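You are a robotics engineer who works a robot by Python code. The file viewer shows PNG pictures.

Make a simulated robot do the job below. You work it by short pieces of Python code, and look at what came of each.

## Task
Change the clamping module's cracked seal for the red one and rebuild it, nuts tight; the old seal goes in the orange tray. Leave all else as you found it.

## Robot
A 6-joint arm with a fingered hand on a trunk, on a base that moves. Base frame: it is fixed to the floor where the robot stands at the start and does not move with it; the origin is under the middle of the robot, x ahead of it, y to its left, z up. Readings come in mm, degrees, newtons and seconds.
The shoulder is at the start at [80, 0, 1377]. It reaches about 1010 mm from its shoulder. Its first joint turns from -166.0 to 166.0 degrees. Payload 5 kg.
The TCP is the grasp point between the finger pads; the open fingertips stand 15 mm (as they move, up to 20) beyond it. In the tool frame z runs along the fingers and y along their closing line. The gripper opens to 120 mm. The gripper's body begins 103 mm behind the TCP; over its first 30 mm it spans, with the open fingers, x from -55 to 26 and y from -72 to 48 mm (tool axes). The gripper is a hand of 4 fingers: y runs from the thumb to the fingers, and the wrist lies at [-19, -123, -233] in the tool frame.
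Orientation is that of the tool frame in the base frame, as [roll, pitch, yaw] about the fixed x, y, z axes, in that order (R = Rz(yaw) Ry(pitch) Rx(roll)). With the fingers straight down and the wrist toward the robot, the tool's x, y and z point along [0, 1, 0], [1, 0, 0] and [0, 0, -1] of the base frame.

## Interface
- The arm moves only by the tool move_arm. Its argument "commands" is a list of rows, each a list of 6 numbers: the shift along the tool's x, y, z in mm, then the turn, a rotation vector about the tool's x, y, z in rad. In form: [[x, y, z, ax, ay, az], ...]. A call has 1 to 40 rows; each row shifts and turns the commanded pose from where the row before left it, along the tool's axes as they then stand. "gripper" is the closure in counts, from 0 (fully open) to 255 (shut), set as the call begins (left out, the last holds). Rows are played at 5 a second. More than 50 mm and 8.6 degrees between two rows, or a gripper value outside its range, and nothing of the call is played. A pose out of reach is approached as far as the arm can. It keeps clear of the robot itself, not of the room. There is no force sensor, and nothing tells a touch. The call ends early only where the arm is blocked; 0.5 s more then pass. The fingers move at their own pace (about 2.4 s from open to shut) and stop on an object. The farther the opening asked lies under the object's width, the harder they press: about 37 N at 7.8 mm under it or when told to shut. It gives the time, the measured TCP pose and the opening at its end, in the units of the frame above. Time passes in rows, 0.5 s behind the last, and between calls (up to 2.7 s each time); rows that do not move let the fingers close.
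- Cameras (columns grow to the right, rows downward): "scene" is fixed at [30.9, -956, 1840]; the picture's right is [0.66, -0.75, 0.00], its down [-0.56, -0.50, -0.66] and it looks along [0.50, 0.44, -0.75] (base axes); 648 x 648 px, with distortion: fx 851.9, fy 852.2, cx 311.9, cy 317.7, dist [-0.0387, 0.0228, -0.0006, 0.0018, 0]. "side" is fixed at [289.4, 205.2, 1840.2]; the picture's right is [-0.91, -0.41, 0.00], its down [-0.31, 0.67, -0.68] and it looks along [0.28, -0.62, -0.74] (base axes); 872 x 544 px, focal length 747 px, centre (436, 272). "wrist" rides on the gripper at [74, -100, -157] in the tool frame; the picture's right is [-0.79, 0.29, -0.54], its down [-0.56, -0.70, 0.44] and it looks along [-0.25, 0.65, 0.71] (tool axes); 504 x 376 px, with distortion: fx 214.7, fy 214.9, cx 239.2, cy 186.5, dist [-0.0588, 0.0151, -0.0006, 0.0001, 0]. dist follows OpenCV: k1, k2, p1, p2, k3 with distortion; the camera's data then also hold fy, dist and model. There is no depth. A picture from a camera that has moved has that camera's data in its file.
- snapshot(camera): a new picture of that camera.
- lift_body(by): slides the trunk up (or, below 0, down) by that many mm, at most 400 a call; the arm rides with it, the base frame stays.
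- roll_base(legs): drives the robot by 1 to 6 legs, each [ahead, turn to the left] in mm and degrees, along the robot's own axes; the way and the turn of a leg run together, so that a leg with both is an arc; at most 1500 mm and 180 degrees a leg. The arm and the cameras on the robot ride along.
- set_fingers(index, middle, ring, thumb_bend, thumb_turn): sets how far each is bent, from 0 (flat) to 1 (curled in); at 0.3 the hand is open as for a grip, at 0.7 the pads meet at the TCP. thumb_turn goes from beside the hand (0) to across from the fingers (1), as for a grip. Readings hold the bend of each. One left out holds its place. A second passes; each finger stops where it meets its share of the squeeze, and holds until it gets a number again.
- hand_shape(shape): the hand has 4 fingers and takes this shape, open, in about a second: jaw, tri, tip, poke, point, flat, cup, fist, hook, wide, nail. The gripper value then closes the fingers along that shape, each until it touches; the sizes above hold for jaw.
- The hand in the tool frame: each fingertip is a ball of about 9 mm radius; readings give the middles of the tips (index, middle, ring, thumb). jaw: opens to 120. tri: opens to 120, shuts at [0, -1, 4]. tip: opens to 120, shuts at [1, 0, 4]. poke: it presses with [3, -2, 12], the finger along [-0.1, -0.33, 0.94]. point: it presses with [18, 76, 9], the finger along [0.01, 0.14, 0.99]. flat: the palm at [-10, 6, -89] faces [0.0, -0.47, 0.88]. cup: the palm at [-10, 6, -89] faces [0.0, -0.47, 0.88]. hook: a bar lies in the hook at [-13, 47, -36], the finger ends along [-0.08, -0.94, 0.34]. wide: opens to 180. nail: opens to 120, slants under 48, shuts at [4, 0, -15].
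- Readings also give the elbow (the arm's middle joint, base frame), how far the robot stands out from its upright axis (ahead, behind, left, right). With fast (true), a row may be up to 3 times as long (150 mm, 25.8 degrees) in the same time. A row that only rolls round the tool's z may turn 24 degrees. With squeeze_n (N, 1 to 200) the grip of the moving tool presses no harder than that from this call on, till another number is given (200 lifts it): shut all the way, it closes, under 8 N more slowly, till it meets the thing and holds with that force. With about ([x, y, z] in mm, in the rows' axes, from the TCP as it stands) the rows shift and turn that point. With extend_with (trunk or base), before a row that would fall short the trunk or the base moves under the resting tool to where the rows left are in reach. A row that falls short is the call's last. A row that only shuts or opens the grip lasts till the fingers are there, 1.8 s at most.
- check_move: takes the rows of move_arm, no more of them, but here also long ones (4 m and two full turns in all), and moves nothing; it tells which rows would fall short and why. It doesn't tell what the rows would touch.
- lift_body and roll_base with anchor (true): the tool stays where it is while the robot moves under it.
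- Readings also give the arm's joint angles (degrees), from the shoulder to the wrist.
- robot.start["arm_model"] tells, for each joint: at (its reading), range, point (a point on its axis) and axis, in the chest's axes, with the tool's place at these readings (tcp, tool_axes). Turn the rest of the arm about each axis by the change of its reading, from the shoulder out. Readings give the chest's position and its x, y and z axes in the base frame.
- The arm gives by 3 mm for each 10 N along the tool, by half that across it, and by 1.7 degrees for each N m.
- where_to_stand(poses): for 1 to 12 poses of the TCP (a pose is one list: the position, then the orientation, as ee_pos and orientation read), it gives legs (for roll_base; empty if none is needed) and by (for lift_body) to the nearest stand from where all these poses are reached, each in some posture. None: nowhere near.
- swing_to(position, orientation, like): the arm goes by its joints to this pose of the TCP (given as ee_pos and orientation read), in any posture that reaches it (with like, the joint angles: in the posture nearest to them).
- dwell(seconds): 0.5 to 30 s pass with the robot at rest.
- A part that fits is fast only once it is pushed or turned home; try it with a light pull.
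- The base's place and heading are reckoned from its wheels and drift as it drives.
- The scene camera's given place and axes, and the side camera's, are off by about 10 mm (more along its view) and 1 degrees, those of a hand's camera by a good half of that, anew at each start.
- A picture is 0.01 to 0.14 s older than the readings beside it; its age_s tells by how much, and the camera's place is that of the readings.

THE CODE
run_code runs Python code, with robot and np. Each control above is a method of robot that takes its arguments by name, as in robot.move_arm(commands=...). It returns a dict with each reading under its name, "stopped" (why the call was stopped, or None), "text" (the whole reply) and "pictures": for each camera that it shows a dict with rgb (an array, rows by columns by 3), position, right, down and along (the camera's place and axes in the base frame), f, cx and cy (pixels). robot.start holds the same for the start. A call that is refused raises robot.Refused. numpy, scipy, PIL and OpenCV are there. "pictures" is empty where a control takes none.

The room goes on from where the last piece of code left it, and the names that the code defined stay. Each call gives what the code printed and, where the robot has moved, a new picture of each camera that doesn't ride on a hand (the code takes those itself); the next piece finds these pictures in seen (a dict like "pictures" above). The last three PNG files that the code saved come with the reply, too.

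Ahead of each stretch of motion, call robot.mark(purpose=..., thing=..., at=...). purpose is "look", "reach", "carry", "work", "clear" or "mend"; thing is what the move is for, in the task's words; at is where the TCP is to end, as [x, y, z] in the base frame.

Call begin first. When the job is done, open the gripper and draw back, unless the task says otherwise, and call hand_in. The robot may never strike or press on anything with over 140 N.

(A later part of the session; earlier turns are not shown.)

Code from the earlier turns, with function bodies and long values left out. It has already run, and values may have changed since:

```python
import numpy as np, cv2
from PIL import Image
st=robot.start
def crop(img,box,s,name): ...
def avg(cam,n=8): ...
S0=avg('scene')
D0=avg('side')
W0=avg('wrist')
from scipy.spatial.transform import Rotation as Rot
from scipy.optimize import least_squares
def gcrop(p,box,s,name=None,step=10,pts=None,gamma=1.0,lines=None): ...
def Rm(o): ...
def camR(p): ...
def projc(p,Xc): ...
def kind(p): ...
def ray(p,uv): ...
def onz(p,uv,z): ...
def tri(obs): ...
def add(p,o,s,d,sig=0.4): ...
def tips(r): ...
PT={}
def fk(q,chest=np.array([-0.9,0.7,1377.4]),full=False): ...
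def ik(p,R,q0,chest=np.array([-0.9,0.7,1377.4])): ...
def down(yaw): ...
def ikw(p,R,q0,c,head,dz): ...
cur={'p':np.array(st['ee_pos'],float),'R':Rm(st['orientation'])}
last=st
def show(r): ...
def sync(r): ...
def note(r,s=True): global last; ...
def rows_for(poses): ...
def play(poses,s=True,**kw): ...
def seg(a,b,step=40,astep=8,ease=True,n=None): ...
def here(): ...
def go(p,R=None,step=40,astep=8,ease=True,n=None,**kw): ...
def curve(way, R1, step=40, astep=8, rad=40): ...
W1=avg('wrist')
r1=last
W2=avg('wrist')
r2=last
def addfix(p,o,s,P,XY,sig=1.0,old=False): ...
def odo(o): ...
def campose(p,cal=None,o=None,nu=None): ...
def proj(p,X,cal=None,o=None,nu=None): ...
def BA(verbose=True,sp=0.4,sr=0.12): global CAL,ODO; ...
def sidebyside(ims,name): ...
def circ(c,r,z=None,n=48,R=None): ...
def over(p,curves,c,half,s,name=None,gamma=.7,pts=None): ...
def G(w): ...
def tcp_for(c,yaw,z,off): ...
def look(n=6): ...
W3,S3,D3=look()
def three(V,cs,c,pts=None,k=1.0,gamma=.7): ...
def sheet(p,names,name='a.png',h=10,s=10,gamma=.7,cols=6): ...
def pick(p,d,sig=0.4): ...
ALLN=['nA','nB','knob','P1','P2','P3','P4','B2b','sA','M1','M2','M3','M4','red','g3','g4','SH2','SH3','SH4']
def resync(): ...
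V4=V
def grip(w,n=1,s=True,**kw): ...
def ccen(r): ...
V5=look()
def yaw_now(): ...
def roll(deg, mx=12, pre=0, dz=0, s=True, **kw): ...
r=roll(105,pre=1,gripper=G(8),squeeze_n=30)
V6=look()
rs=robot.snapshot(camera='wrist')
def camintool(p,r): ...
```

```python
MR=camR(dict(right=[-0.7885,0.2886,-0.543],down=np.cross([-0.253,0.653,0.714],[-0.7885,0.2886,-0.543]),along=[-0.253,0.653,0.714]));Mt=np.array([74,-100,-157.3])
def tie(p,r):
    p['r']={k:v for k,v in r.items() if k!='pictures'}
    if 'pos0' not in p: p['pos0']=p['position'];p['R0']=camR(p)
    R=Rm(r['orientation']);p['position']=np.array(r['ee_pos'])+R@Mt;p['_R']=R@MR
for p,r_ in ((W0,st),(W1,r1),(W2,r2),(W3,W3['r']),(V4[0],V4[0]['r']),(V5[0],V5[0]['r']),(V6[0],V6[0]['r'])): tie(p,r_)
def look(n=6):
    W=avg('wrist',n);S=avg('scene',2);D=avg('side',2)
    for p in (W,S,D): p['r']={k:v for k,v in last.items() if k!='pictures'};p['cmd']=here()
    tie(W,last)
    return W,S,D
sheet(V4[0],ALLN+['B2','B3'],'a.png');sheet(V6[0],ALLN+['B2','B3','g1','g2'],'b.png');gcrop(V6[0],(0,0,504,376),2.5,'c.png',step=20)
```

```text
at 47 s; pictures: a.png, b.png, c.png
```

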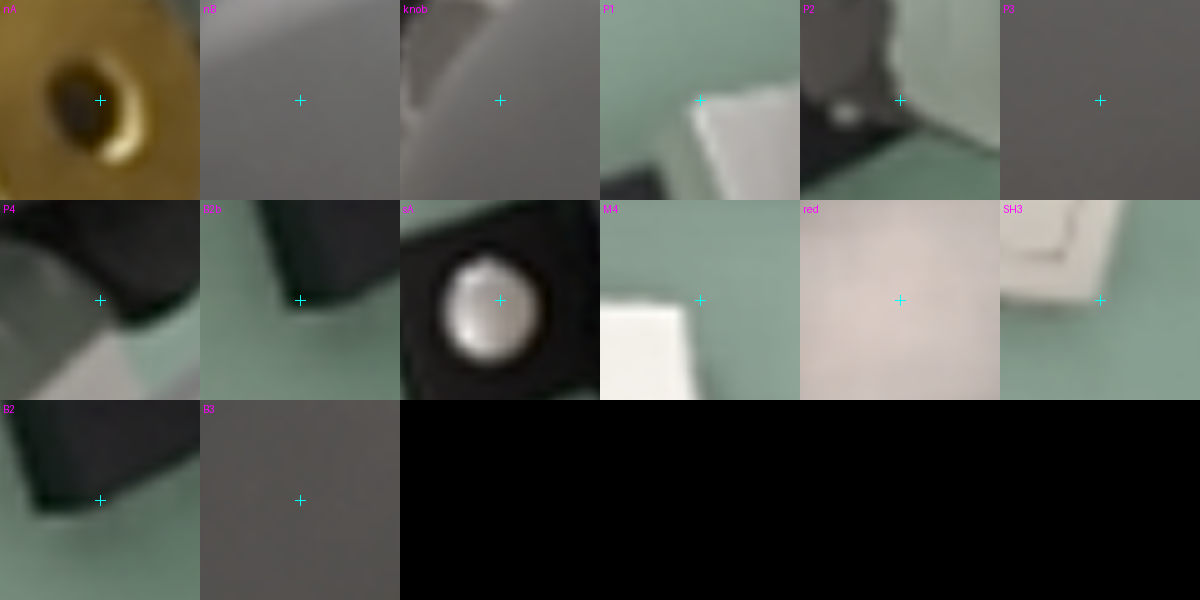

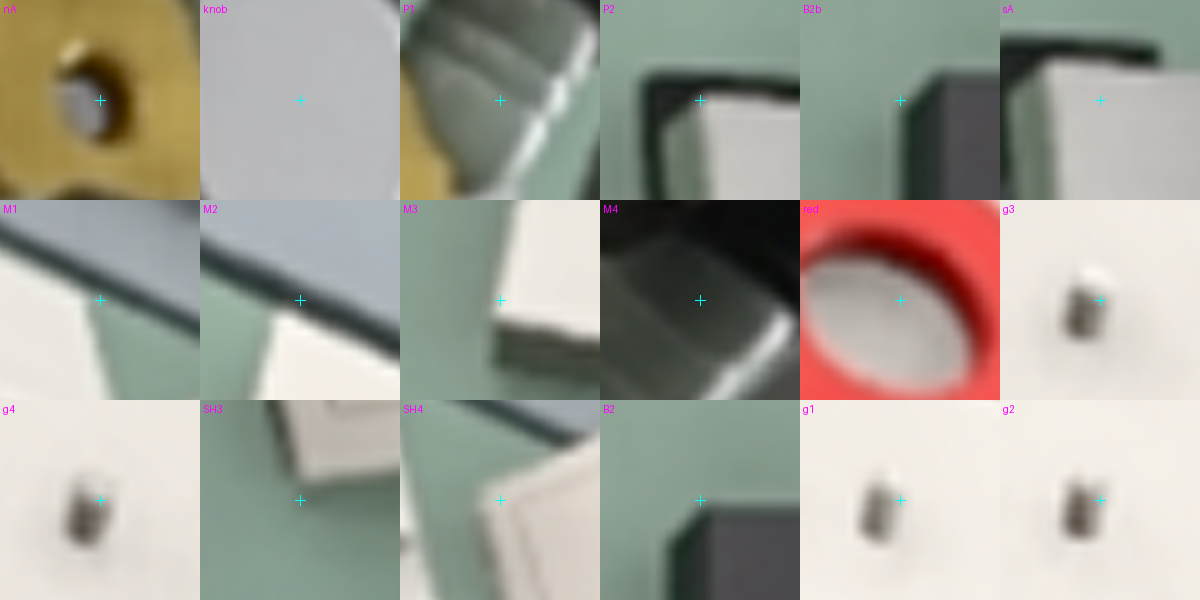

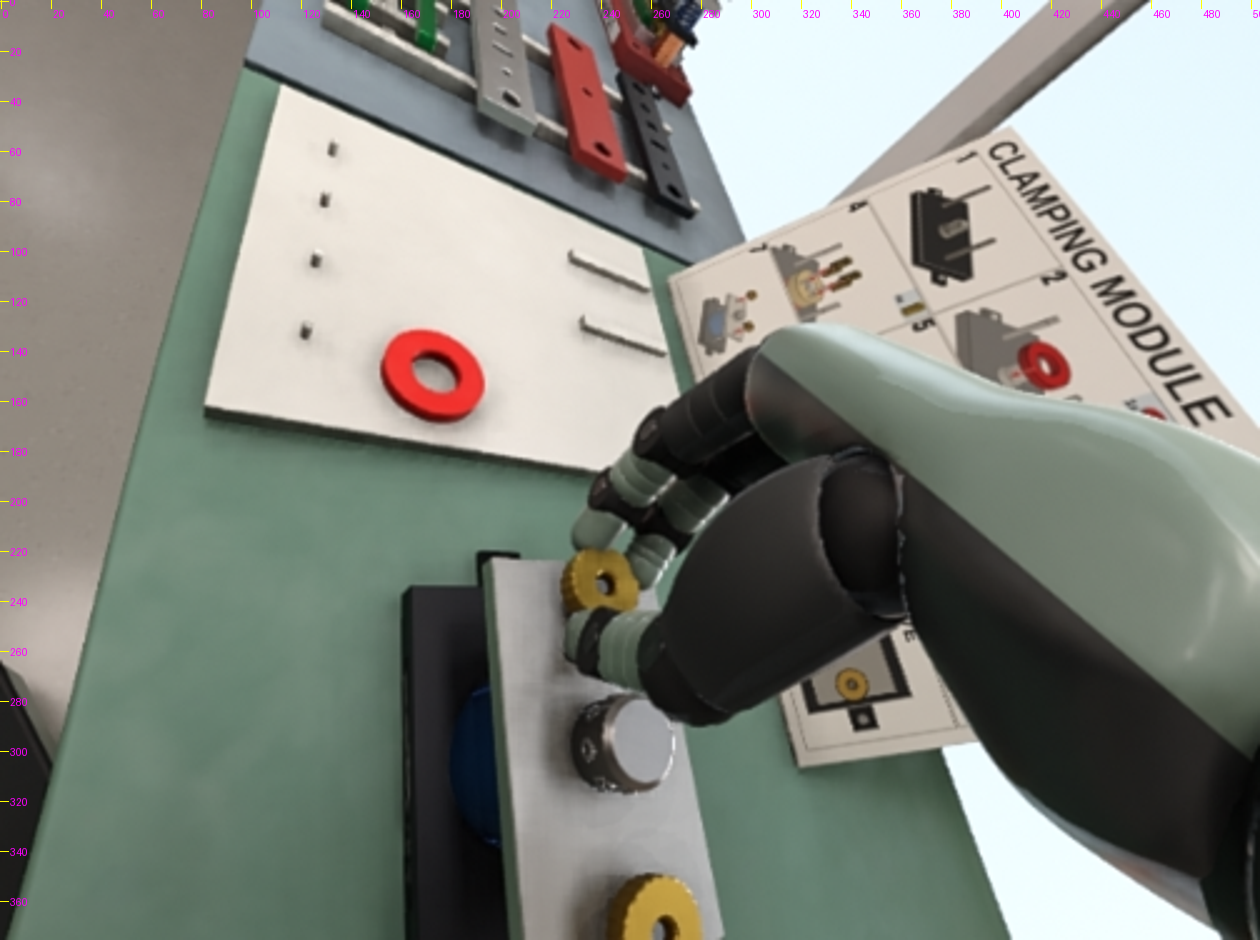

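```python
pick(V4[0],dict(nA=(95,108),P1=(691,102),B2b=(288,312),sA=(490,309),M4=(683,305),SH3=(1097,303)))
pick(V6[0],dict(P2=(704,102),B2b=(903,112),M1=(85,297),M2=(275,310),M3=(495,320),red=(893,310),SH3=(300,483),SH4=(480,493),B2=(708,505)))
pick(V6[0],dict(g1=(878,508),g2=(1080,508),g3=(1083,308),g4=(85,515)),0.7)
add(V6[0],(0,0),2.5,dict(knob=(641,741),SH1=(1010,127)),0.7)
T=tips(V4[0]['r']);addfix(V4[0],(191,180),10,T[0],(492,262));addfix(V4[0],(191,180),10,T[1],(657,388))
BA(True,sp=.8,sr=.2)
```

```text
{'scene': array([ 0.86,  3.01, 22.46,  0.62,  0.05,  0.26]), 'side': array([ 2.35,  1.78,  0.91, -0.43, -0.49, -0.51]), 'wrist': array([-3.06, -3.5 , -3.46, -0.1 ,  0.36, -0.16])} odo [-1.38  3.16  0.06] wsd [0.69 0.7  0.95 0.15 0.15 0.16]
  nui [-0.24 -0.03  0.28  0.04  0.13 -0.02]
  nui [ 0.06 -0.1  -0.53 -0.04  0.08  0.04]
  nui [-0.25  0.32  0.62  0.01  0.1   0.07]
  nui [-0.2  -0.27 -0.17 -0.07  0.02  0.08]
  nui [ 0.51 -0.75 -0.72 -0.1   0.02  0.12]
  nui [-0.63 -0.01  0.51  0.19 -0.09 -0.4 ]
B2 [ 549.5 -495.5  833.8] [0.7 0.6 1.1] [0.3, 0.3, 0.3]
B2b [ 549.4 -495.8  819.5] [0.6 0.6 1.1] [0.3, 0.1, 0.3, 0.1, 0.1, 0.4, 0.3]
B3 [ 516.8 -641.5  833.8] [0.8 0.8 1.1] [0.2, 0.3]
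B4 [ 614.  -664.4  833.8] [1.  0.9 1.1] [0.0]
M1 [ 830.6 -223.7  829.9] [1.6 1.4 1.1] [0.2, 0.2, 0.4, 0.0, 0.2, 0.2]
M2 [ 536.6 -156.4  829.9] [1.5 1.4 1.1] [0.4, 0.4, 0.2, 0.1]
M3 [ 480.5 -400.2  829.9] [0.8 0.8 1.1] [0.6, 0.4, 0.1, 0.2, 0.3, 0.1]
M4 [ 774.3 -468.2  829.9] [1.  0.9 1.1] [0.3, 0.2, 0.7, 0.1, 0.1, 0.3, 0.1]
P1 [ 634.3 -521.6  894.8] [0.6 0.5 0.8] [0.5, 0.3, 0.5, 0.1, 0.3, 0.3]
P2 [ 559.3 -505.   894.8] [0.5 0.5 0.8] [0.5, 0.4, 0.1, 0.1, 0.5, 0.3]
P3 [ 529.6 -637.9  894.8] [0.7 0.8 0.8] [0.1, 0.3]
P4 [ 604.4 -654.4  894.8] [0.8 0.8 0.8] [0.1, 0.1]
SH1 [1006.9 -282.9 1084.5] [2.  1.8 1.3] [0.5, 0.3, 0.7]
SH2 [ 909.4 -693.7 1084.6] [1.6 1.5 1.1] [0.3, 0.5, 0.4, 0.3, 0.2]
SH3 [ 763.1 -659.4  822.7] [1.1 1.1 1.3] [0.2, 0.2, 0.2, 0.3, 0.1]
SH4 [ 860.4 -248.1  823.5] [1.7 1.4 1.3] [0.2, 0.3, 0.6, 0.0, 0.2, 0.4]
g1 [ 559.6 -212.5  833.9] [1.3 1.2 1. ] [0.2, 0.2, 0.1, 0.1]
g2 [ 548.3 -261.6  833.9] [1.1 1.1 1. ] [0.1, 0.2, 0.1, 0.3]
g3 [ 537.  -310.5  833.9] [1.  0.9 1. ] [0.2, 0.1, 0.2, 0.2, 0.1, 0.4]
g4 [ 525.9 -359.1  833.9] [0.8 0.8 1. ] [0.5, 0.2, 0.3, 0.2, 0.4, 0.4]
knob [ 581.4 -579.5  918.3] [0.6 0.6 1. ] [0.4, 0.5, 0.1, 0.2, 1.3]
nA [ 593.4 -526.8  911.4] [0.5 0.5 0.8] [0.1, 0.3, 0.2, 0.2, 0.2, 0.2, 0.2]
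nB [ 570.3 -632.6  911.3] [0.7 0.7 0.8] [0.2, 0.3]
red [ 586.8 -383.4  839.2] [0.8 0.7 1.1] [0.4, 0.2, 0.3, 0.2, 0.3, 0.2]
sA [ 601.3 -494.5  826.7] [0.6 0.6 1.3] [0.4, 0.2, 0.1, 0.2, 0.2, 0.1]
fix [('wr', [0.5, -0.3]), ('wr', [0.1, 0.2]), ('wr', [-0.2, 0.6]), ('si', [0.2, -0.6]), ('si', [0.9, -0.2]), ('sc', [0.6, 0.1]), ('sc', [0.1, -0.1]), ('sc', [0.3, 0.4]), ('sc', [-0.1, -0.4]), ('si', [-0.3, 0.4]), ('si', [0.3, 0.7]), ('si', [1.0, 0.3]), ('si', [0.8, -1.1]), ('wr', [-0.0, -0.6]), ('wr', [-0.4, -0.4]), ('wr', [0.8, -0.2]), ('wr', [0.1, 0.0]), ('si', [-0.0, 0.0]), ('sc', [-0.2, 0.5]), ('wr', [-0.2, 0.7]), ('wr', [-0.4, 0.1])]
at 47 s; pictures: none, as the robot has not moved
```

```python
from scipy.ndimage import map_coordinates
def edges(p,C,win=2.0,minc=6,mask=None):
    # sub-pixel edge points near the projected curve C (N x 3); returns indices, points, normals, strength
    U=proj(p,C);Tn=np.gradient(U,axis=0);Tn/=np.linalg.norm(Tn,axis=1)[:,None]+1e-9;N=np.c_[Tn[:,1],-Tn[:,0]]
    if '_f' not in p: p['_f']=p['rgb'].astype(float)
    ts=np.arange(-win-1,win+1.01,0.125)
    X=U[:,None,:]+ts[None,:,None]*N[:,None,:]
    pr=np.stack([np.mean([map_coordinates(p['_f'][...,k],[X[...,1]+e*Tn[:,None,1],X[...,0]+e*Tn[:,None,0]],order=1,mode='nearest') for e in (-.6,0,.6)],0) for k in range(3)],-1)
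    from scipy.ndimage import gaussian_filter1d
    g=np.linalg.norm(gaussian_filter1d(pr,4,axis=1,order=1),axis=2)*8
    ok=np.abs(ts)<=win;g2=np.where(ok,g,0);j=g2.argmax(1);s=g2.max(1)
    good=(s>minc)&(np.abs(ts[j])<win-0.1)
    if mask is not None: good&=mask(U)
    return np.where(good)[0],(U+ts[j][:,None]*N)[good],N[good],s[good]
def arc(c,r,dz,a0=0,a1=360,n=None):
    a=np.radians(np.linspace(a0,a1,n or max(8,int(abs(a1-a0)/6))));return np.array(c)+np.c_[r*np.cos(a),r*np.sin(a),0*a+dz]
def azim(p,c):
    t,_=campose(p);return np.degrees(np.arctan2(t[1]-c[1],t[0]-c[0]))
def fitc(items,c0,free=(0,1,2),win=2.0,it=3,rfree=False,verbose=False):
    # items: (view, r, dz, a0, a1) with angles taken from the direction toward the camera
    c=np.array(c0,float);dr=0.
    for k in range(it):
        data=[]
        for (p,r,dz,a0,a1) in items:
            az=azim(p,c);C=arc(c,r+dr,dz,az+a0,az+a1);i,E,N,s=edges(p,C,win if k==0 else min(win,1.5))
            if len(i): 
                D=C[i]-c;rad=np.c_[D[:,:2]/np.linalg.norm(D[:,:2],axis=1)[:,None],np.zeros(len(i))]
                data.append((p,D,rad,E,N))
        def f(x):
            cc=c.copy();cc[list(free)]+=x[:len(free)];e=x[-1] if rfree else 0
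            return np.concatenate([((proj(p,cc+D+e*rad)-E)*N).sum(1) for p,D,rad,E,N in data])
        s=least_squares(f,np.zeros(len(free)+rfree),loss='cauchy',f_scale=.3)
        c[list(free)]+=s.x[:len(free)]
        if rfree: dr+=s.x[-1]
    res=f(s.x*0) if False else s.fun
    if verbose: print('fit',c.round(2),'dr',round(dr,2),'n',len(res),'mad',np.median(np.abs(res)).round(2))
    return (c,dr) if rfree else c
for p in (S0,D0): fitc([(p,15,0,100,260)],PT['nA'],free=(2,),verbose=True);fitc([(p,4.8,0,0,360)],PT['nA'],free=(2,),verbose=True,rfree=True)
fitc([(V6[2],15,0,140,220)],PT['nA'],free=(2,),verbose=True)
def unscrew(dz=0.5,ang=105,back=True):
    r=roll(-ang,mx=20,pre=1,gripper=G(36),s=False)
    r=roll(ang,pre=1,gripper=G(8),squeeze_n=30,s=False,dz=0)
    show(r);print(ccen(r));return r
r=unscrew()
V7=look();fitc([(V7[2],15,0,140,220)],PT['nA']+[0,0,1],free=(2,),verbose=True)
def two(V,cs,c,name='a.png',pts=None,hs=(25,30),gamma=.7):
    sidebyside([over(V[2],cs,c,hs[0],350/hs[0],pts=pts,gamma=gamma),over(V[0],cs,c,hs[1],350/hs[1],pts=pts,gamma=gamma)],name)
two(V7,[circ(PT['nA'],15),circ(PT['nA'],4.8)],PT['nA'])
```

```text
fit [ 593.44 -526.84  910.91] dr 0.0 n 26 mad 0.12
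fit [ 593.44 -526.84  910.84] dr 0.05 n 60 mad 0.12
fit [ 593.44 -526.84  910.83] dr 0.0 n 26 mad 0.12
fit [ 593.44 -526.84  910.59] dr -0.48 n 60 mad 0.12
fit [ 593.44 -526.84  911.29] dr 0.0 n 13 mad 0.0
t 53.6 pos [594.7, -526.6, 913.5] ori [179.8, 0.2, 137.2] w 16.7 stop None
   tips [[10.7, 19.1, 5.7], [-13.5, 15.8, 3.7], [-32.4, -5.7, -77.1], [-1.1, -20.6, 2.8]] bend [0.63, 0.66, 1.0, 0.62, 1.0]
   q [3.5, 5.1, 0.0, 95.4, 32.7, -82.4, -61.9] chest [45.5, -502.3, 1525.3] cmd-meas [-2.   0.  -1.2] [-0.   0.3 -0.2]
(array([0.92, 0.4 ]), np.float64(21.09921319135829))
fit [ 593.44 -526.84  911.52] dr 0.0 n 13 mad 0.11
box side (432, 267) s 14.0
box wrist (210, 204) s 11.666666666666666
at 54 s; pictures: scene, side, a.png
```

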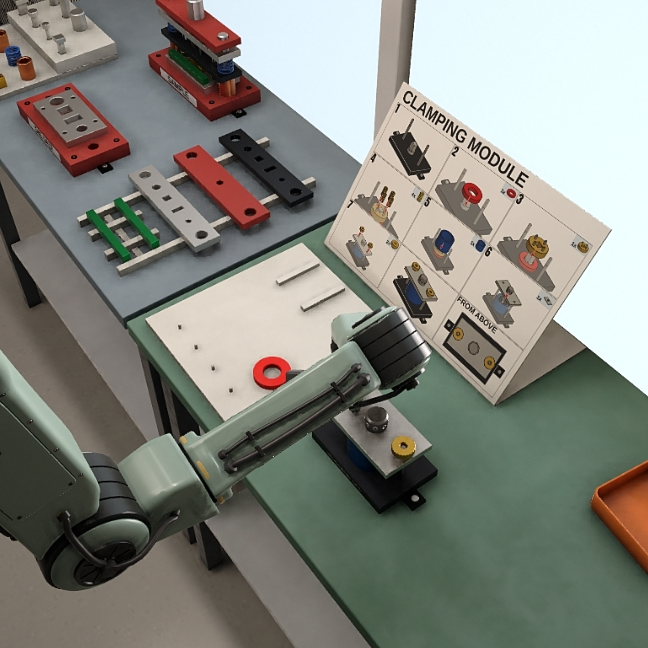

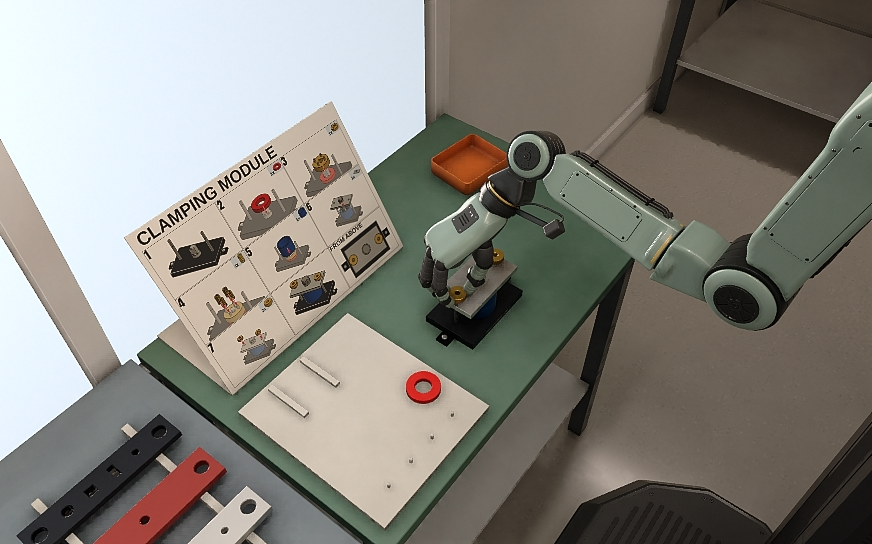

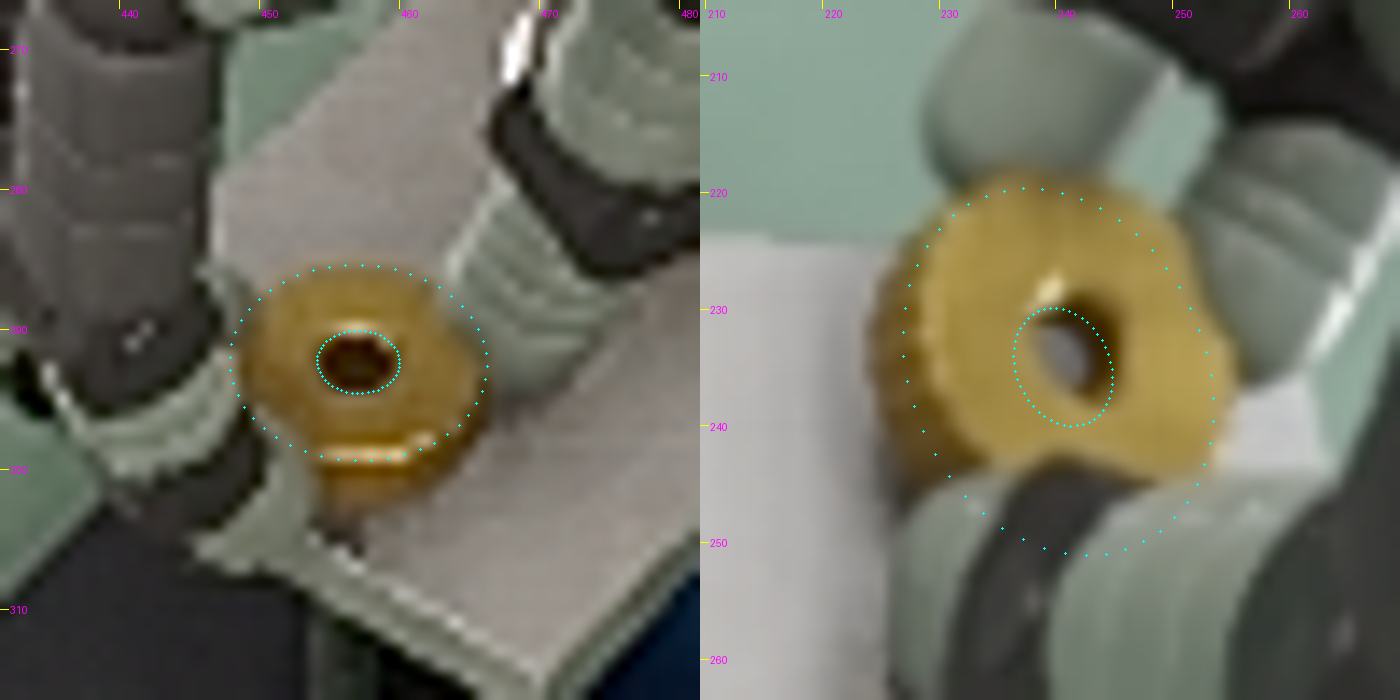

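```python
def shift(pa,pb,uv,h=10):
    a=cv2.cvtColor(pa['rgb'],cv2.COLOR_RGB2GRAY);b=cv2.cvtColor(pb['rgb'],cv2.COLOR_RGB2GRAY)
    p0=np.float32(uv).reshape(-1,1,2)
    p1,s,e=cv2.calcOpticalFlowPyrLK(a,b,p0,None,winSize=(2*h+1,2*h+1),maxLevel=2,criteria=(3,60,1e-4))
    return (p1-p0).reshape(-1,2)
ns=['P2','B2','M3','M2','M1','red','SH3','SH1','knob']
uv=proj(V6[0],np.array([PT[n] for n in ns]))
for n,d in zip(ns,shift(V6[0],V7[0],uv)): print(n,d)
print('nut hole',shift(V6[0],V7[0],[[241.4,233.2]],6))
print('side hand',shift(V6[2],V7[2],[[463,220],[525,150],[553,230],[735,295]],10))
print('side nut',shift(V6[2],V7[2],[[457,292]],4),'base',shift(V6[2],V7[2],[[472,348],[444,337]],5))
print(r['text'])
a=np.abs(V7[2]['rgb'].astype(int)-V6[2]['rgb']).max(2);Image.fromarray(np.clip(a*4,0,255).astype(np.uint8)).resize((1308,816)).save('a.png')
```

```text
P2 [-0.29  0.25]
B2 [-0.35  0.86]
M3 [-2.51  1.58]
M2 [-4.28 -1.17]
M1 [-2.02 -1.77]
red [-1.64 -0.08]
SH3 [-0.11 -2.49]
SH1 [-2.34 -3.5 ]
knob [ 0.61 -0.23]
nut hole [[0.03 0.28]]
side hand [[ 0.21  0.13]
 [ 0.77  1.03]
 [-0.34  1.24]
 [ 1.57  1.42]]
side nut [[ 0.05 -0.12]] base [[ 0.    0.01]
 [-0.01 -0.01]]
t: 53.6
ee_pos: [594.7, -526.6, 913.5]
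orientation: [179.8, 0.2, 137.2]
width: 16.7
shape: tri
bend: [0.63, 0.66, 1.0, 0.62, 1.0]
fingertips: [[10.7, 19.1, 5.7], [-13.5, 15.8, 3.7], [-32.4, -5.7, -77.1], [-1.1, -20.6, 2.8]]
joint angles: [3.5, 5.1, 0.0, 95.4, 32.7, -82.4, -61.9]
elbow: [194.1, -534.5, 1119.9]
joints allow a turn about the tool's z of: [160.0, -70.0]
trunk travel left (down, up): [-804.0, 36.0]
robot x, y, heading: [44.8, -503.0, -12.0]
stands out: [612.0, 296.0, 338.0, 338.0]
chest position: [45.5, -502.3, 1525.3]
chest axes: [[0.9779, -0.2091, -0.001], [0.2091, 0.9779, 0.0006], [0.0008, -0.0008, 1.0]]
at 54 s; pictures: a.png
```

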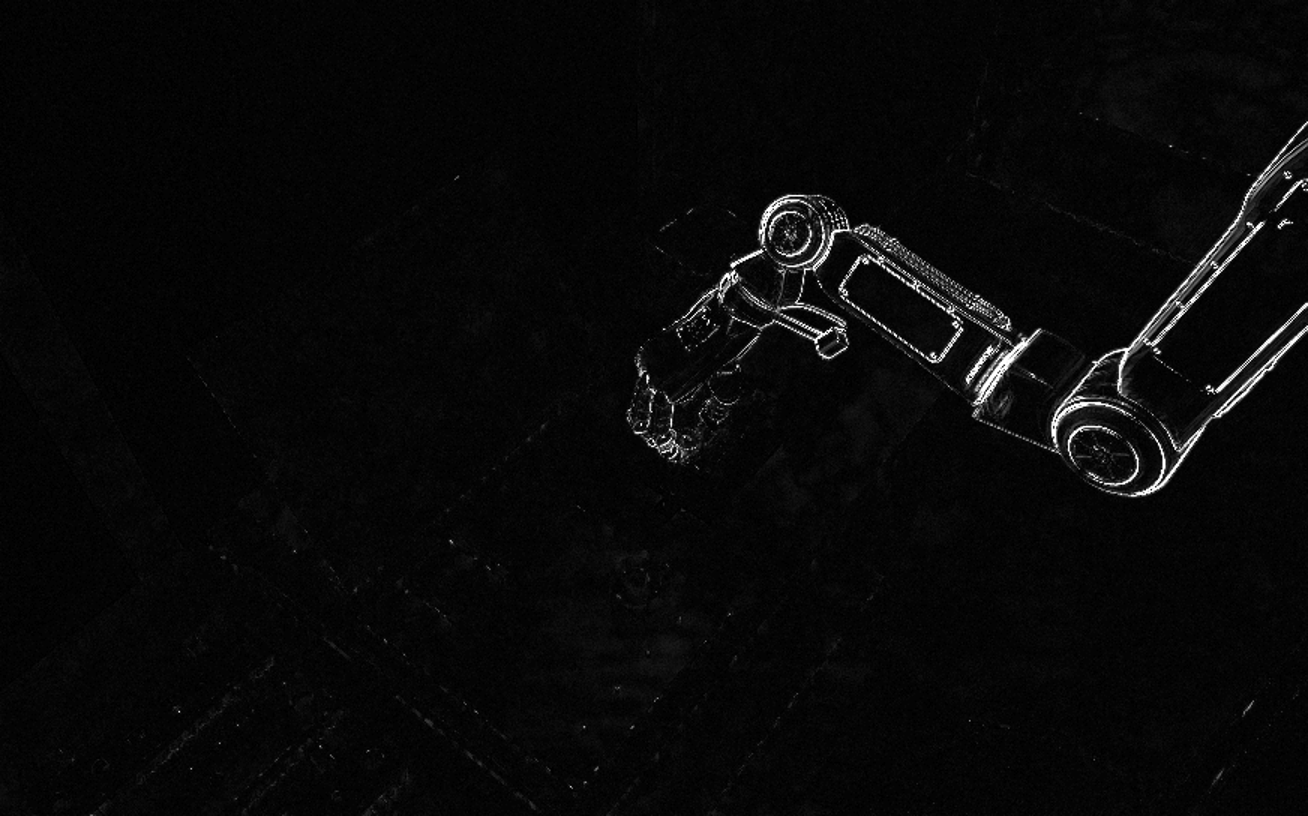

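```python
NZ={'nA':911.5,'nB':910.85}
def stroke(n,y0,y1,z0,z1,mx=12,pre=1,late=True,**kw):
    # turn from yaw y0 to y1 about the nut's axis; the height change is put in the slow first or last rows
    deg=y1-y0;k=int(np.ceil(abs(deg)*1.25/mx));t=np.arange(k+1)/k;t=0.6*(3*t*t-2*t**3)+0.4*t
    c=np.array(AX[n],float);poses=[here()]*pre;p0=cur['p'].copy();p1=np.r_[c[:2],z1]
    ang=np.abs(np.diff(t)*deg);slow=[i for i in range(k) if ang[i]<8.4 and ((i>k/2) if late else (i<k/2))]
    if not slow:
        t=np.r_[t[:-1],(t[-1]+t[-2])/2,1] if late else np.r_[0,t[1]/2,t[1:]];k+=1
        ang=np.abs(np.diff(t)*deg);slow=[i for i in range(k) if ang[i]<8.4 and ((i>k/2) if late else (i<k/2))]
    f=0
    for i in range(k):
        if i in slow: f+=1/len(slow)
        poses.append((p0+(p1-p0)*f,down(y0+deg*t[i+1])))
    return play(poses,False,**kw)
AX={'nA':cur['p'][:2].copy(),'nB':cur['p'][:2]+(PT['nB']-PT['nA'])[:2]}
print(cur['p'],yaw_now())
def nutz(n,D,z): return fitc([(D,15,0,140,220)],np.r_[PT[n][:2],z],free=(2,),win=2.0)[2]
def cycleA(pull=2.0):
    z=NZ['nA']+1.0
    stroke('nA',137,32,cur['p'][2],z,mx=18,gripper=G(36))
    r=stroke('nA',32,137,z,z+pull+.35,gripper=G(8),squeeze_n=30)
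    V=look(2);zz=nutz('nA',V[2],NZ['nA']+1);print('nut top',zz.round(2),'rise',(zz-NZ['nA']).round(2),r['ee_pos'],r['orientation'],ccen(r));NZ['nA']=zz
    return V
V8=cycleA()
two(V8,[circ(PT['nA'],15,NZ['nA']),circ(PT['nA'],4.8,NZ['nA'])],PT['nA'])
```

```text
[ 592.71 -526.56  912.32] 136.99999999999997
nut top 911.94 rise 0.44 [592.9, -527.9, 914.0] [179.8, 0.3, 136.9] (array([-0.12,  1.82]), np.float64(20.82300452226157))
box side (432, 267) s 14.0
box wrist (211, 203) s 11.666666666666666
at 61 s; pictures: scene, side, a.png
```

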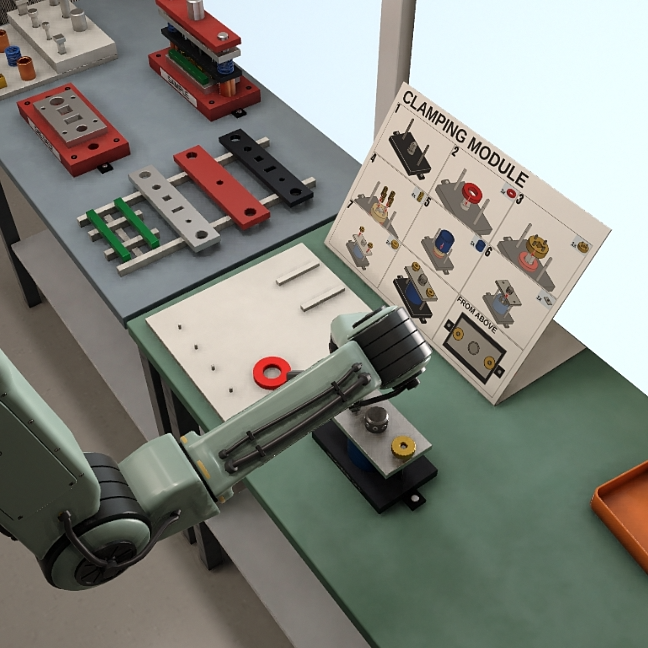

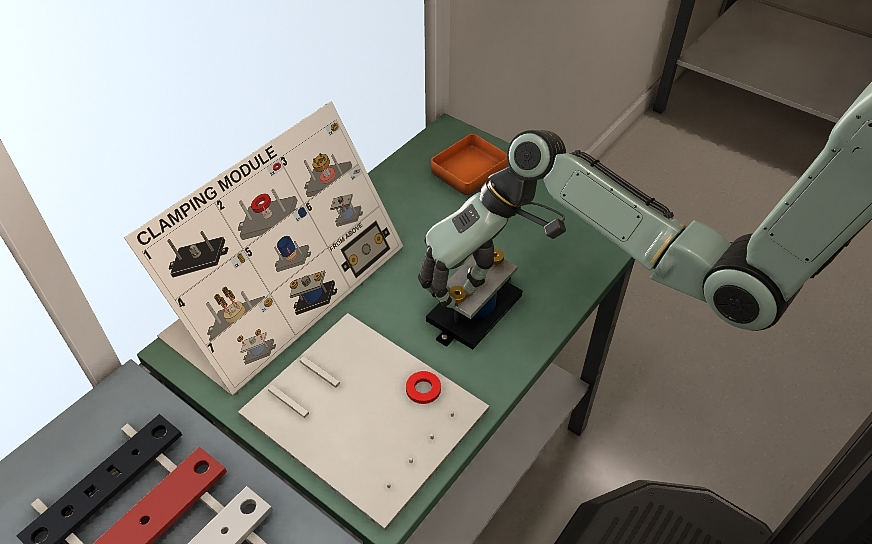

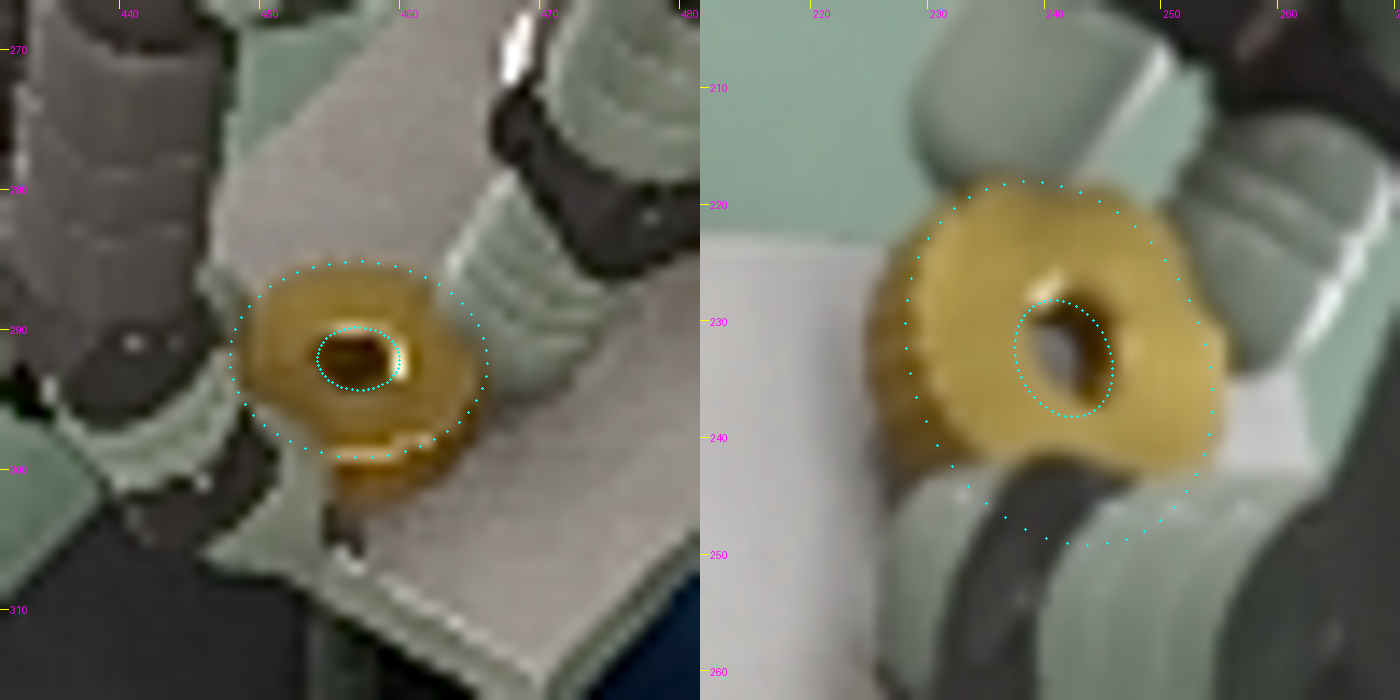

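```python
NS={'nA':3}
for i in range(4):
    z0=NZ['nA'];V=cycleA();NS['nA']+=1
    if NZ['nA']-z0>1.1 or NZ['nA']-z0<0.05 or last['stopped']: break
print(NS)
two(V,[circ(PT['nA'],15,NZ['nA']),circ(PT['nA'],4.8,NZ['nA'])],PT['nA'])
```

```text
nut top 911.97 rise 0.03 [593.9, -527.8, 914.7] [179.5, 0.5, 137.0] (array([1.02, 1.1 ]), np.float64(21.10124511009888))
{'nA': 4}
box side (432, 267) s 14.0
box wrist (210, 203) s 11.666666666666666
at 67 s; pictures: scene, side, a.png
```

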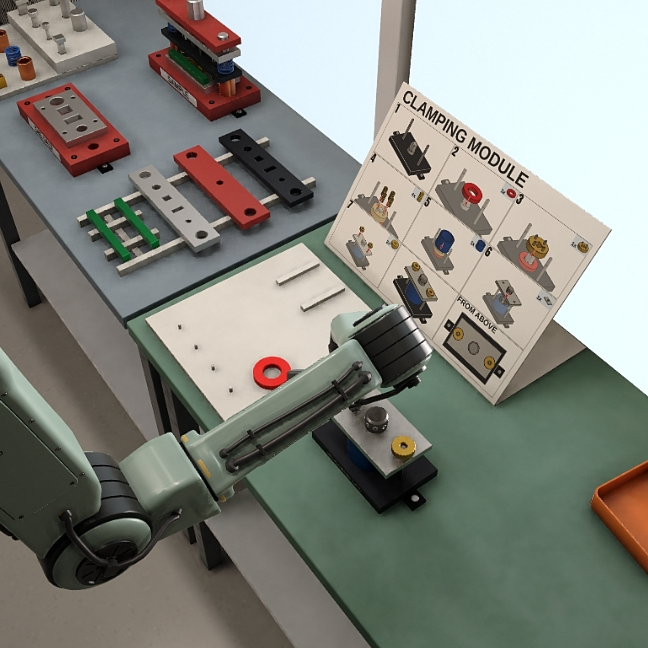

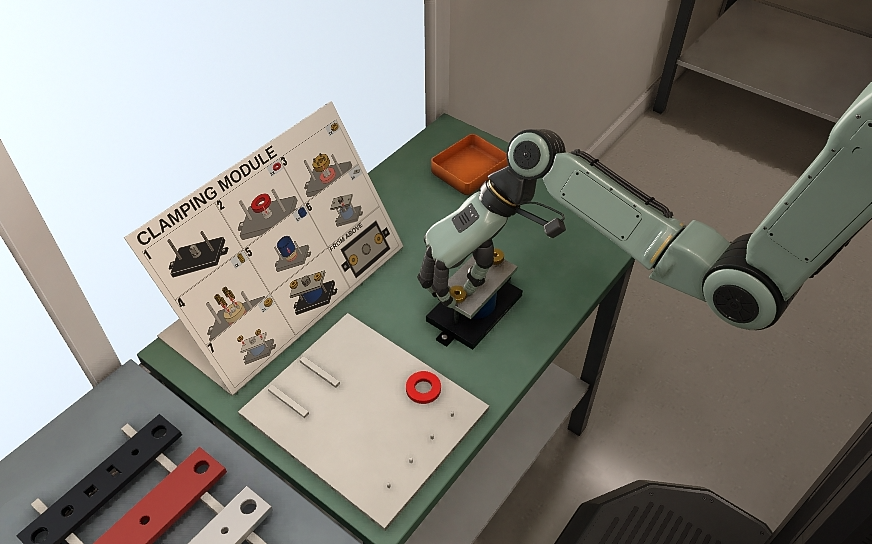

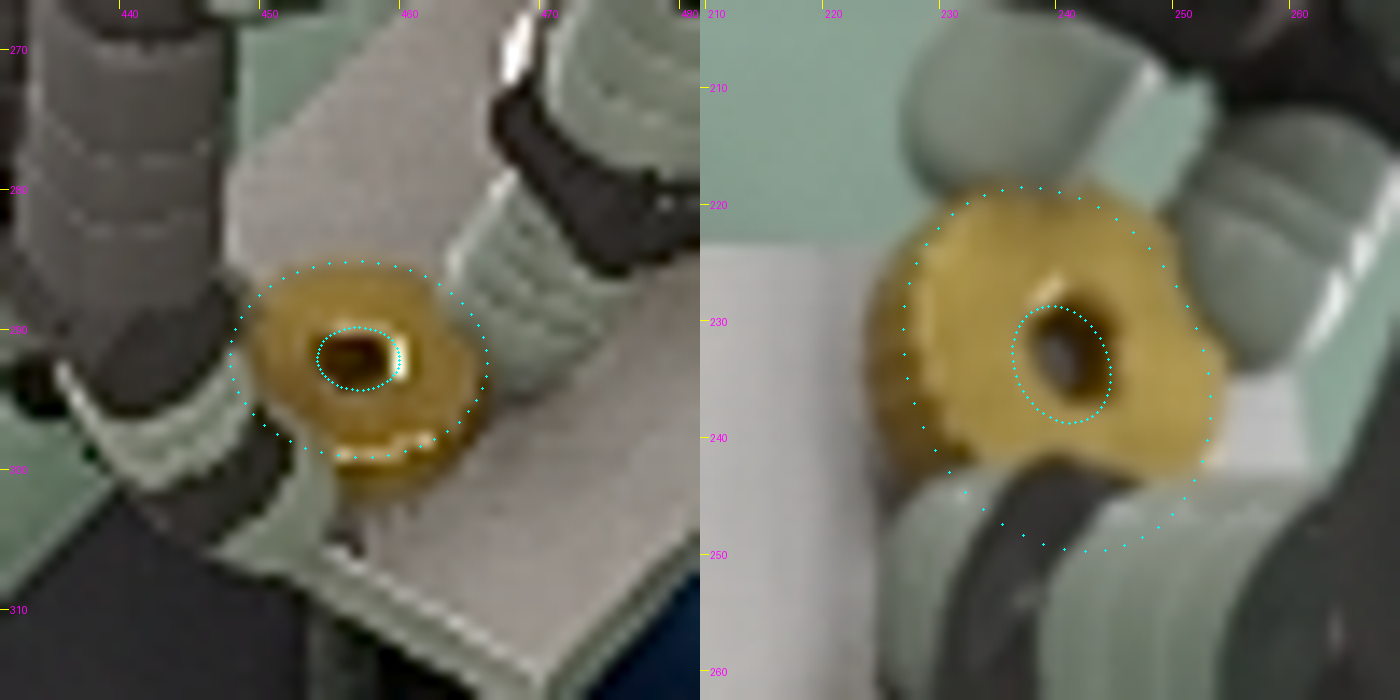

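```python
NZ['nA']=912.25
for i in range(3):
    z0=NZ['nA'];V=cycleA();NS['nA']+=1
    if NZ['nA']-z0>1.2 or last['stopped']: break
print(NS)
two(V,[circ(PT['nA'],15,NZ['nA']),circ(PT['nA'],4.8,NZ['nA'])],PT['nA'])
```

```text
nut top 912.52 rise 0.27 [594.6, -527.2, 915.2] [179.6, 0.6, 137.3] (array([ 1.44, -0.01]), np.float64(20.353167191854407))
nut top 912.92 rise 0.41 [593.2, -526.9, 915.4] [179.9, 0.0, 137.1] (array([0.24, 0.8 ]), np.float64(20.398122747889747))
nut top 913.39 rise 0.47 [592.8, -526.0, 915.2] [179.8, 0.3, 136.9] (array([-0.41,  2.04]), np.float64(20.44796360073838))
{'nA': 7}
box side (432, 267) s 14.0
box wrist (211, 205) s 11.666666666666666
at 88 s; pictures: scene, side, a.png
```

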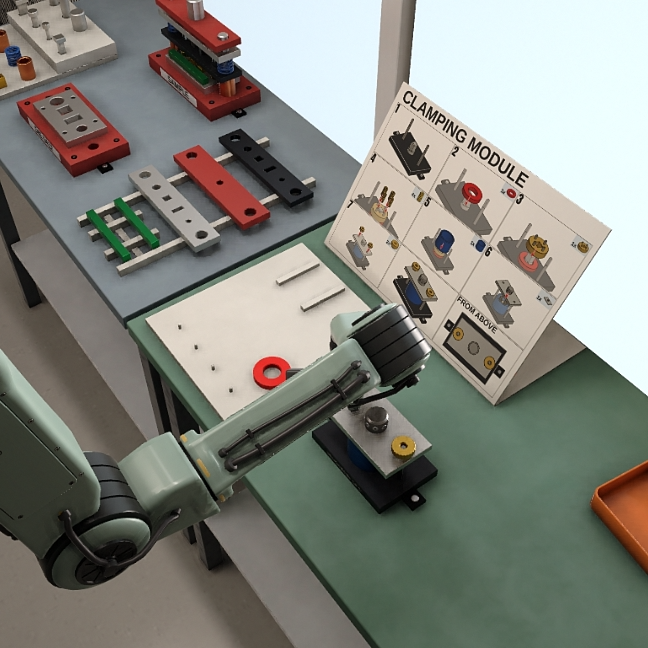

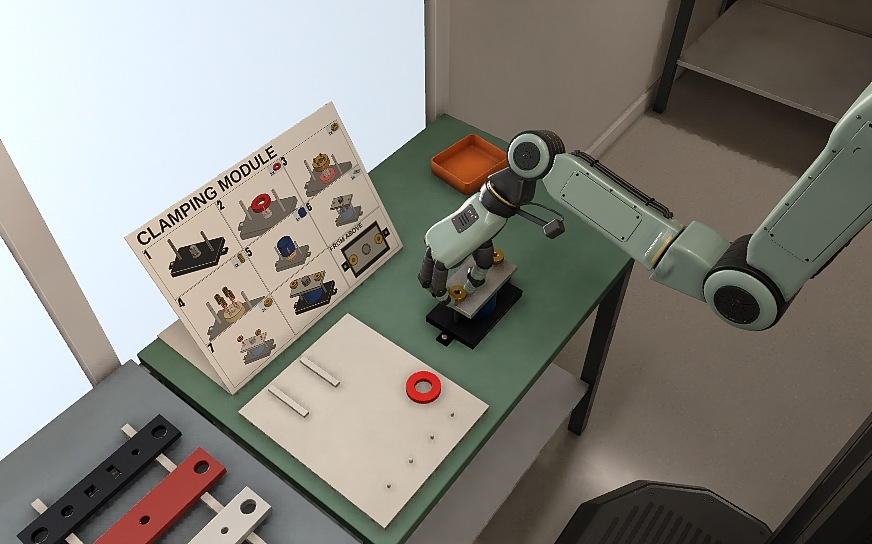

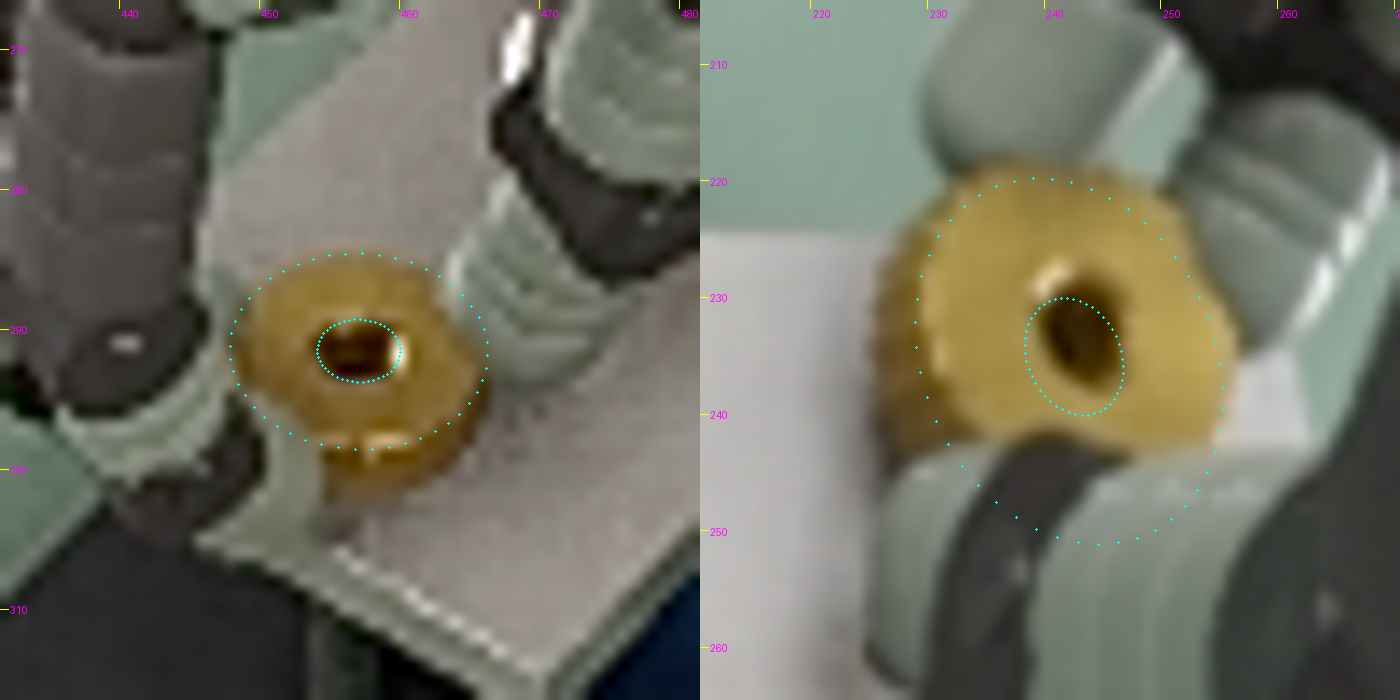

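```python
Vn=look(6)
for n in ('P1','P2','P3','P4','knob','nB'):
    print(n,'side',shift(D0,Vn[2],proj(D0,PT[n]),4)[0],'scene',shift(S0,Vn[1],proj(S0,PT[n]),4)[0])
# stud tip seen in the hole at the start
zs=[905,907]
sidebyside([over(p,[circ(PT['nA'],3.6,z,n=24) for z in (907,)]+[circ(PT['nA'],4.8,910.85)],PT['nA'],8,40) for p in (W2,V6[0])],'a.png')
sidebyside([over(Vn[0],[circ(PT['nA'],10,z) for z in (895,897.5)],PT['nA'],30,12,gamma=.5),over(Vn[2],[],PT['nA'],30,12,gamma=.5)],'b.png')
```

```text
P1 side [271.38 -11.12] scene [27.63 29.53]
P2 side [-0.1  -0.09] scene [90.44 44.  ]
P3 side [ 0.1  -0.17] scene [-0.25 -0.78]
P4 side [  4.95 -64.02] scene [-0.37  0.04]
knob side [-50.46 -15.34] scene [299.88 -15.35]
nB side [ -1.32 -17.54] scene [-0.06  0.02]
box wrist (193, 229) s 40
box wrist (234, 225) s 40
box wrist (211, 205) s 12
box side (427, 262) s 12
at 88 s; pictures: a.png, b.png
```

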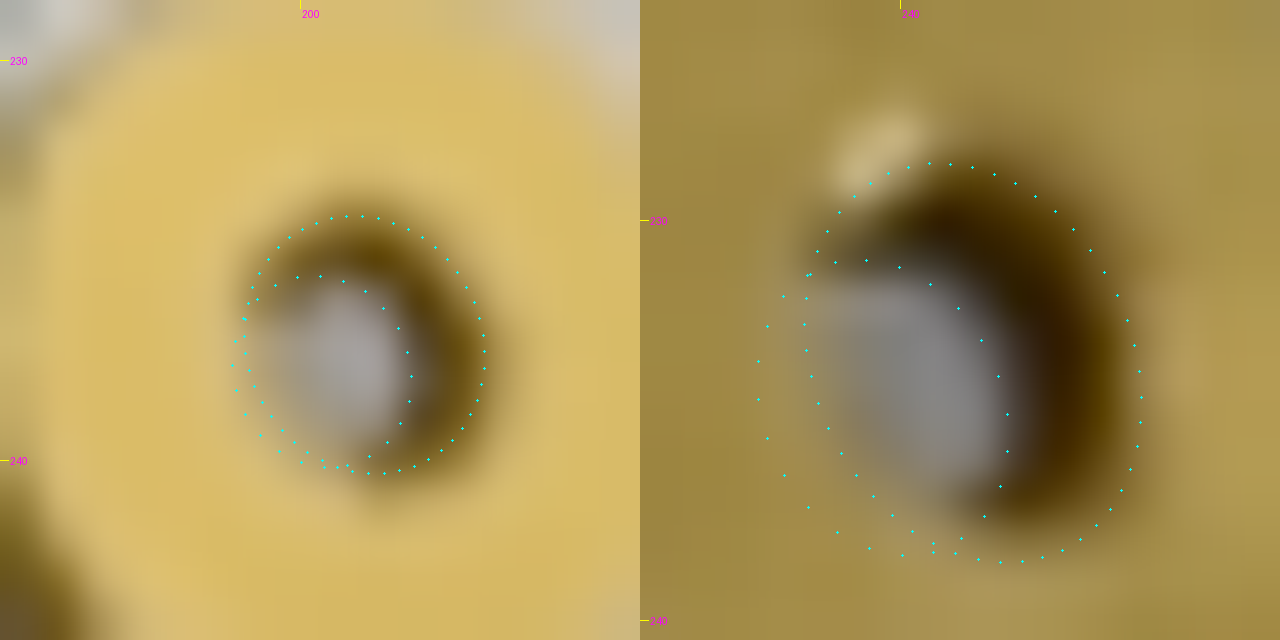

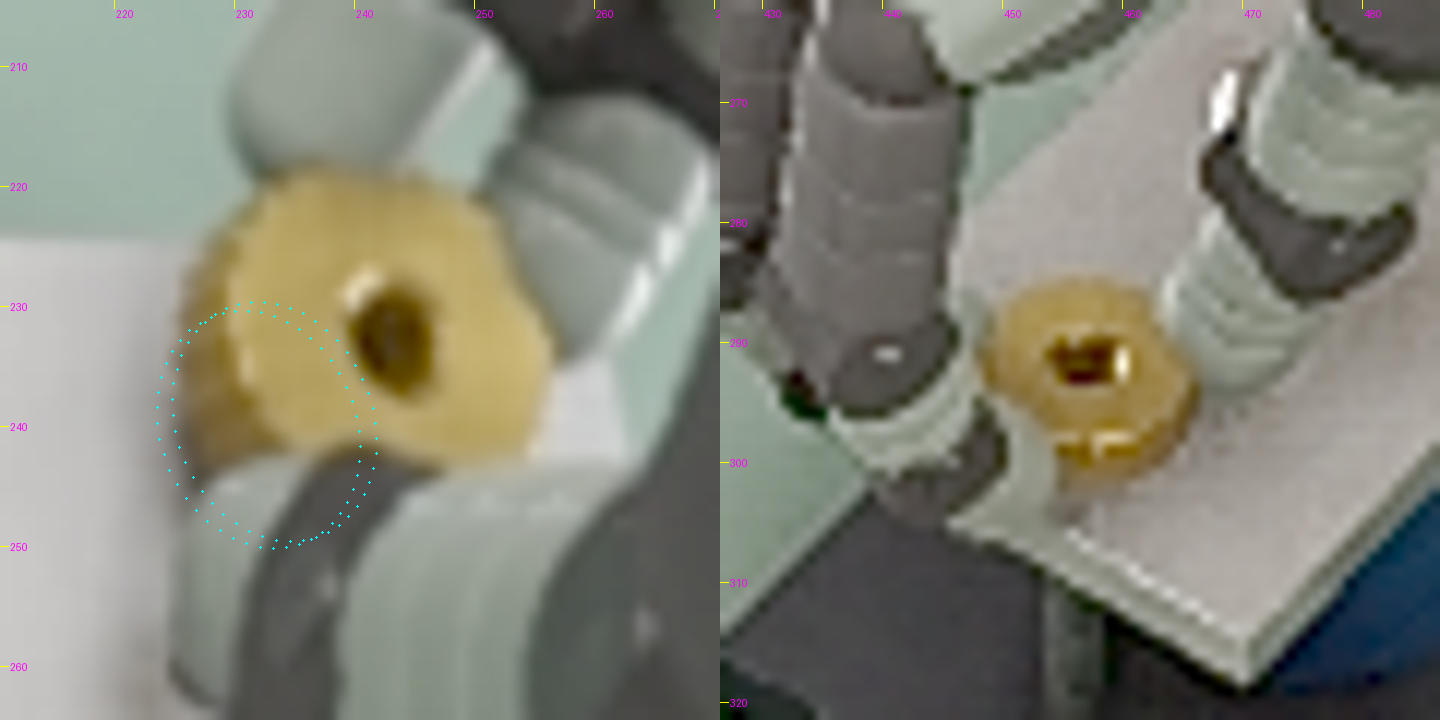

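```python
import time
t0=time.time()
for i in range(4):
    z0=NZ['nA'];V=cycleA();NS['nA']+=1
    if NZ['nA']-z0>1.1 or last['stopped']: break
print(NS,time.time()-t0)
two(V,[circ(PT['nA'],15,NZ['nA']),circ(PT['nA'],4.8,NZ['nA'])],PT['nA'])
```

```text
nut top 913.82 rise 0.43 [594.6, -527.2, 916.9] [179.8, 0.6, 137.2] (array([1.93, 0.77]), np.float64(21.030351499442702))
nut top 914.13 rise 0.3 [594.0, -526.0, 917.4] [179.8, 0.4, 137.4] (array([0.99, 0.65]), np.float64(20.73204827924826))
nut top 914.39 rise 0.26 [594.4, -528.3, 917.8] [179.9, 0.6, 137.1] (array([2.63, 0.9 ]), np.float64(20.871826759218163))
nut top 914.55 rise 0.16 [594.1, -526.4, 917.4] [-180.0, 0.0, 137.1] (array([1.59, 0.24]), np.float64(20.833245181770987))
{'nA': 11} 46.31509971618652
box side (432, 267) s 14.0
box wrist (208, 206) s 11.666666666666666
at 116 s; pictures: scene, side, a.png
```

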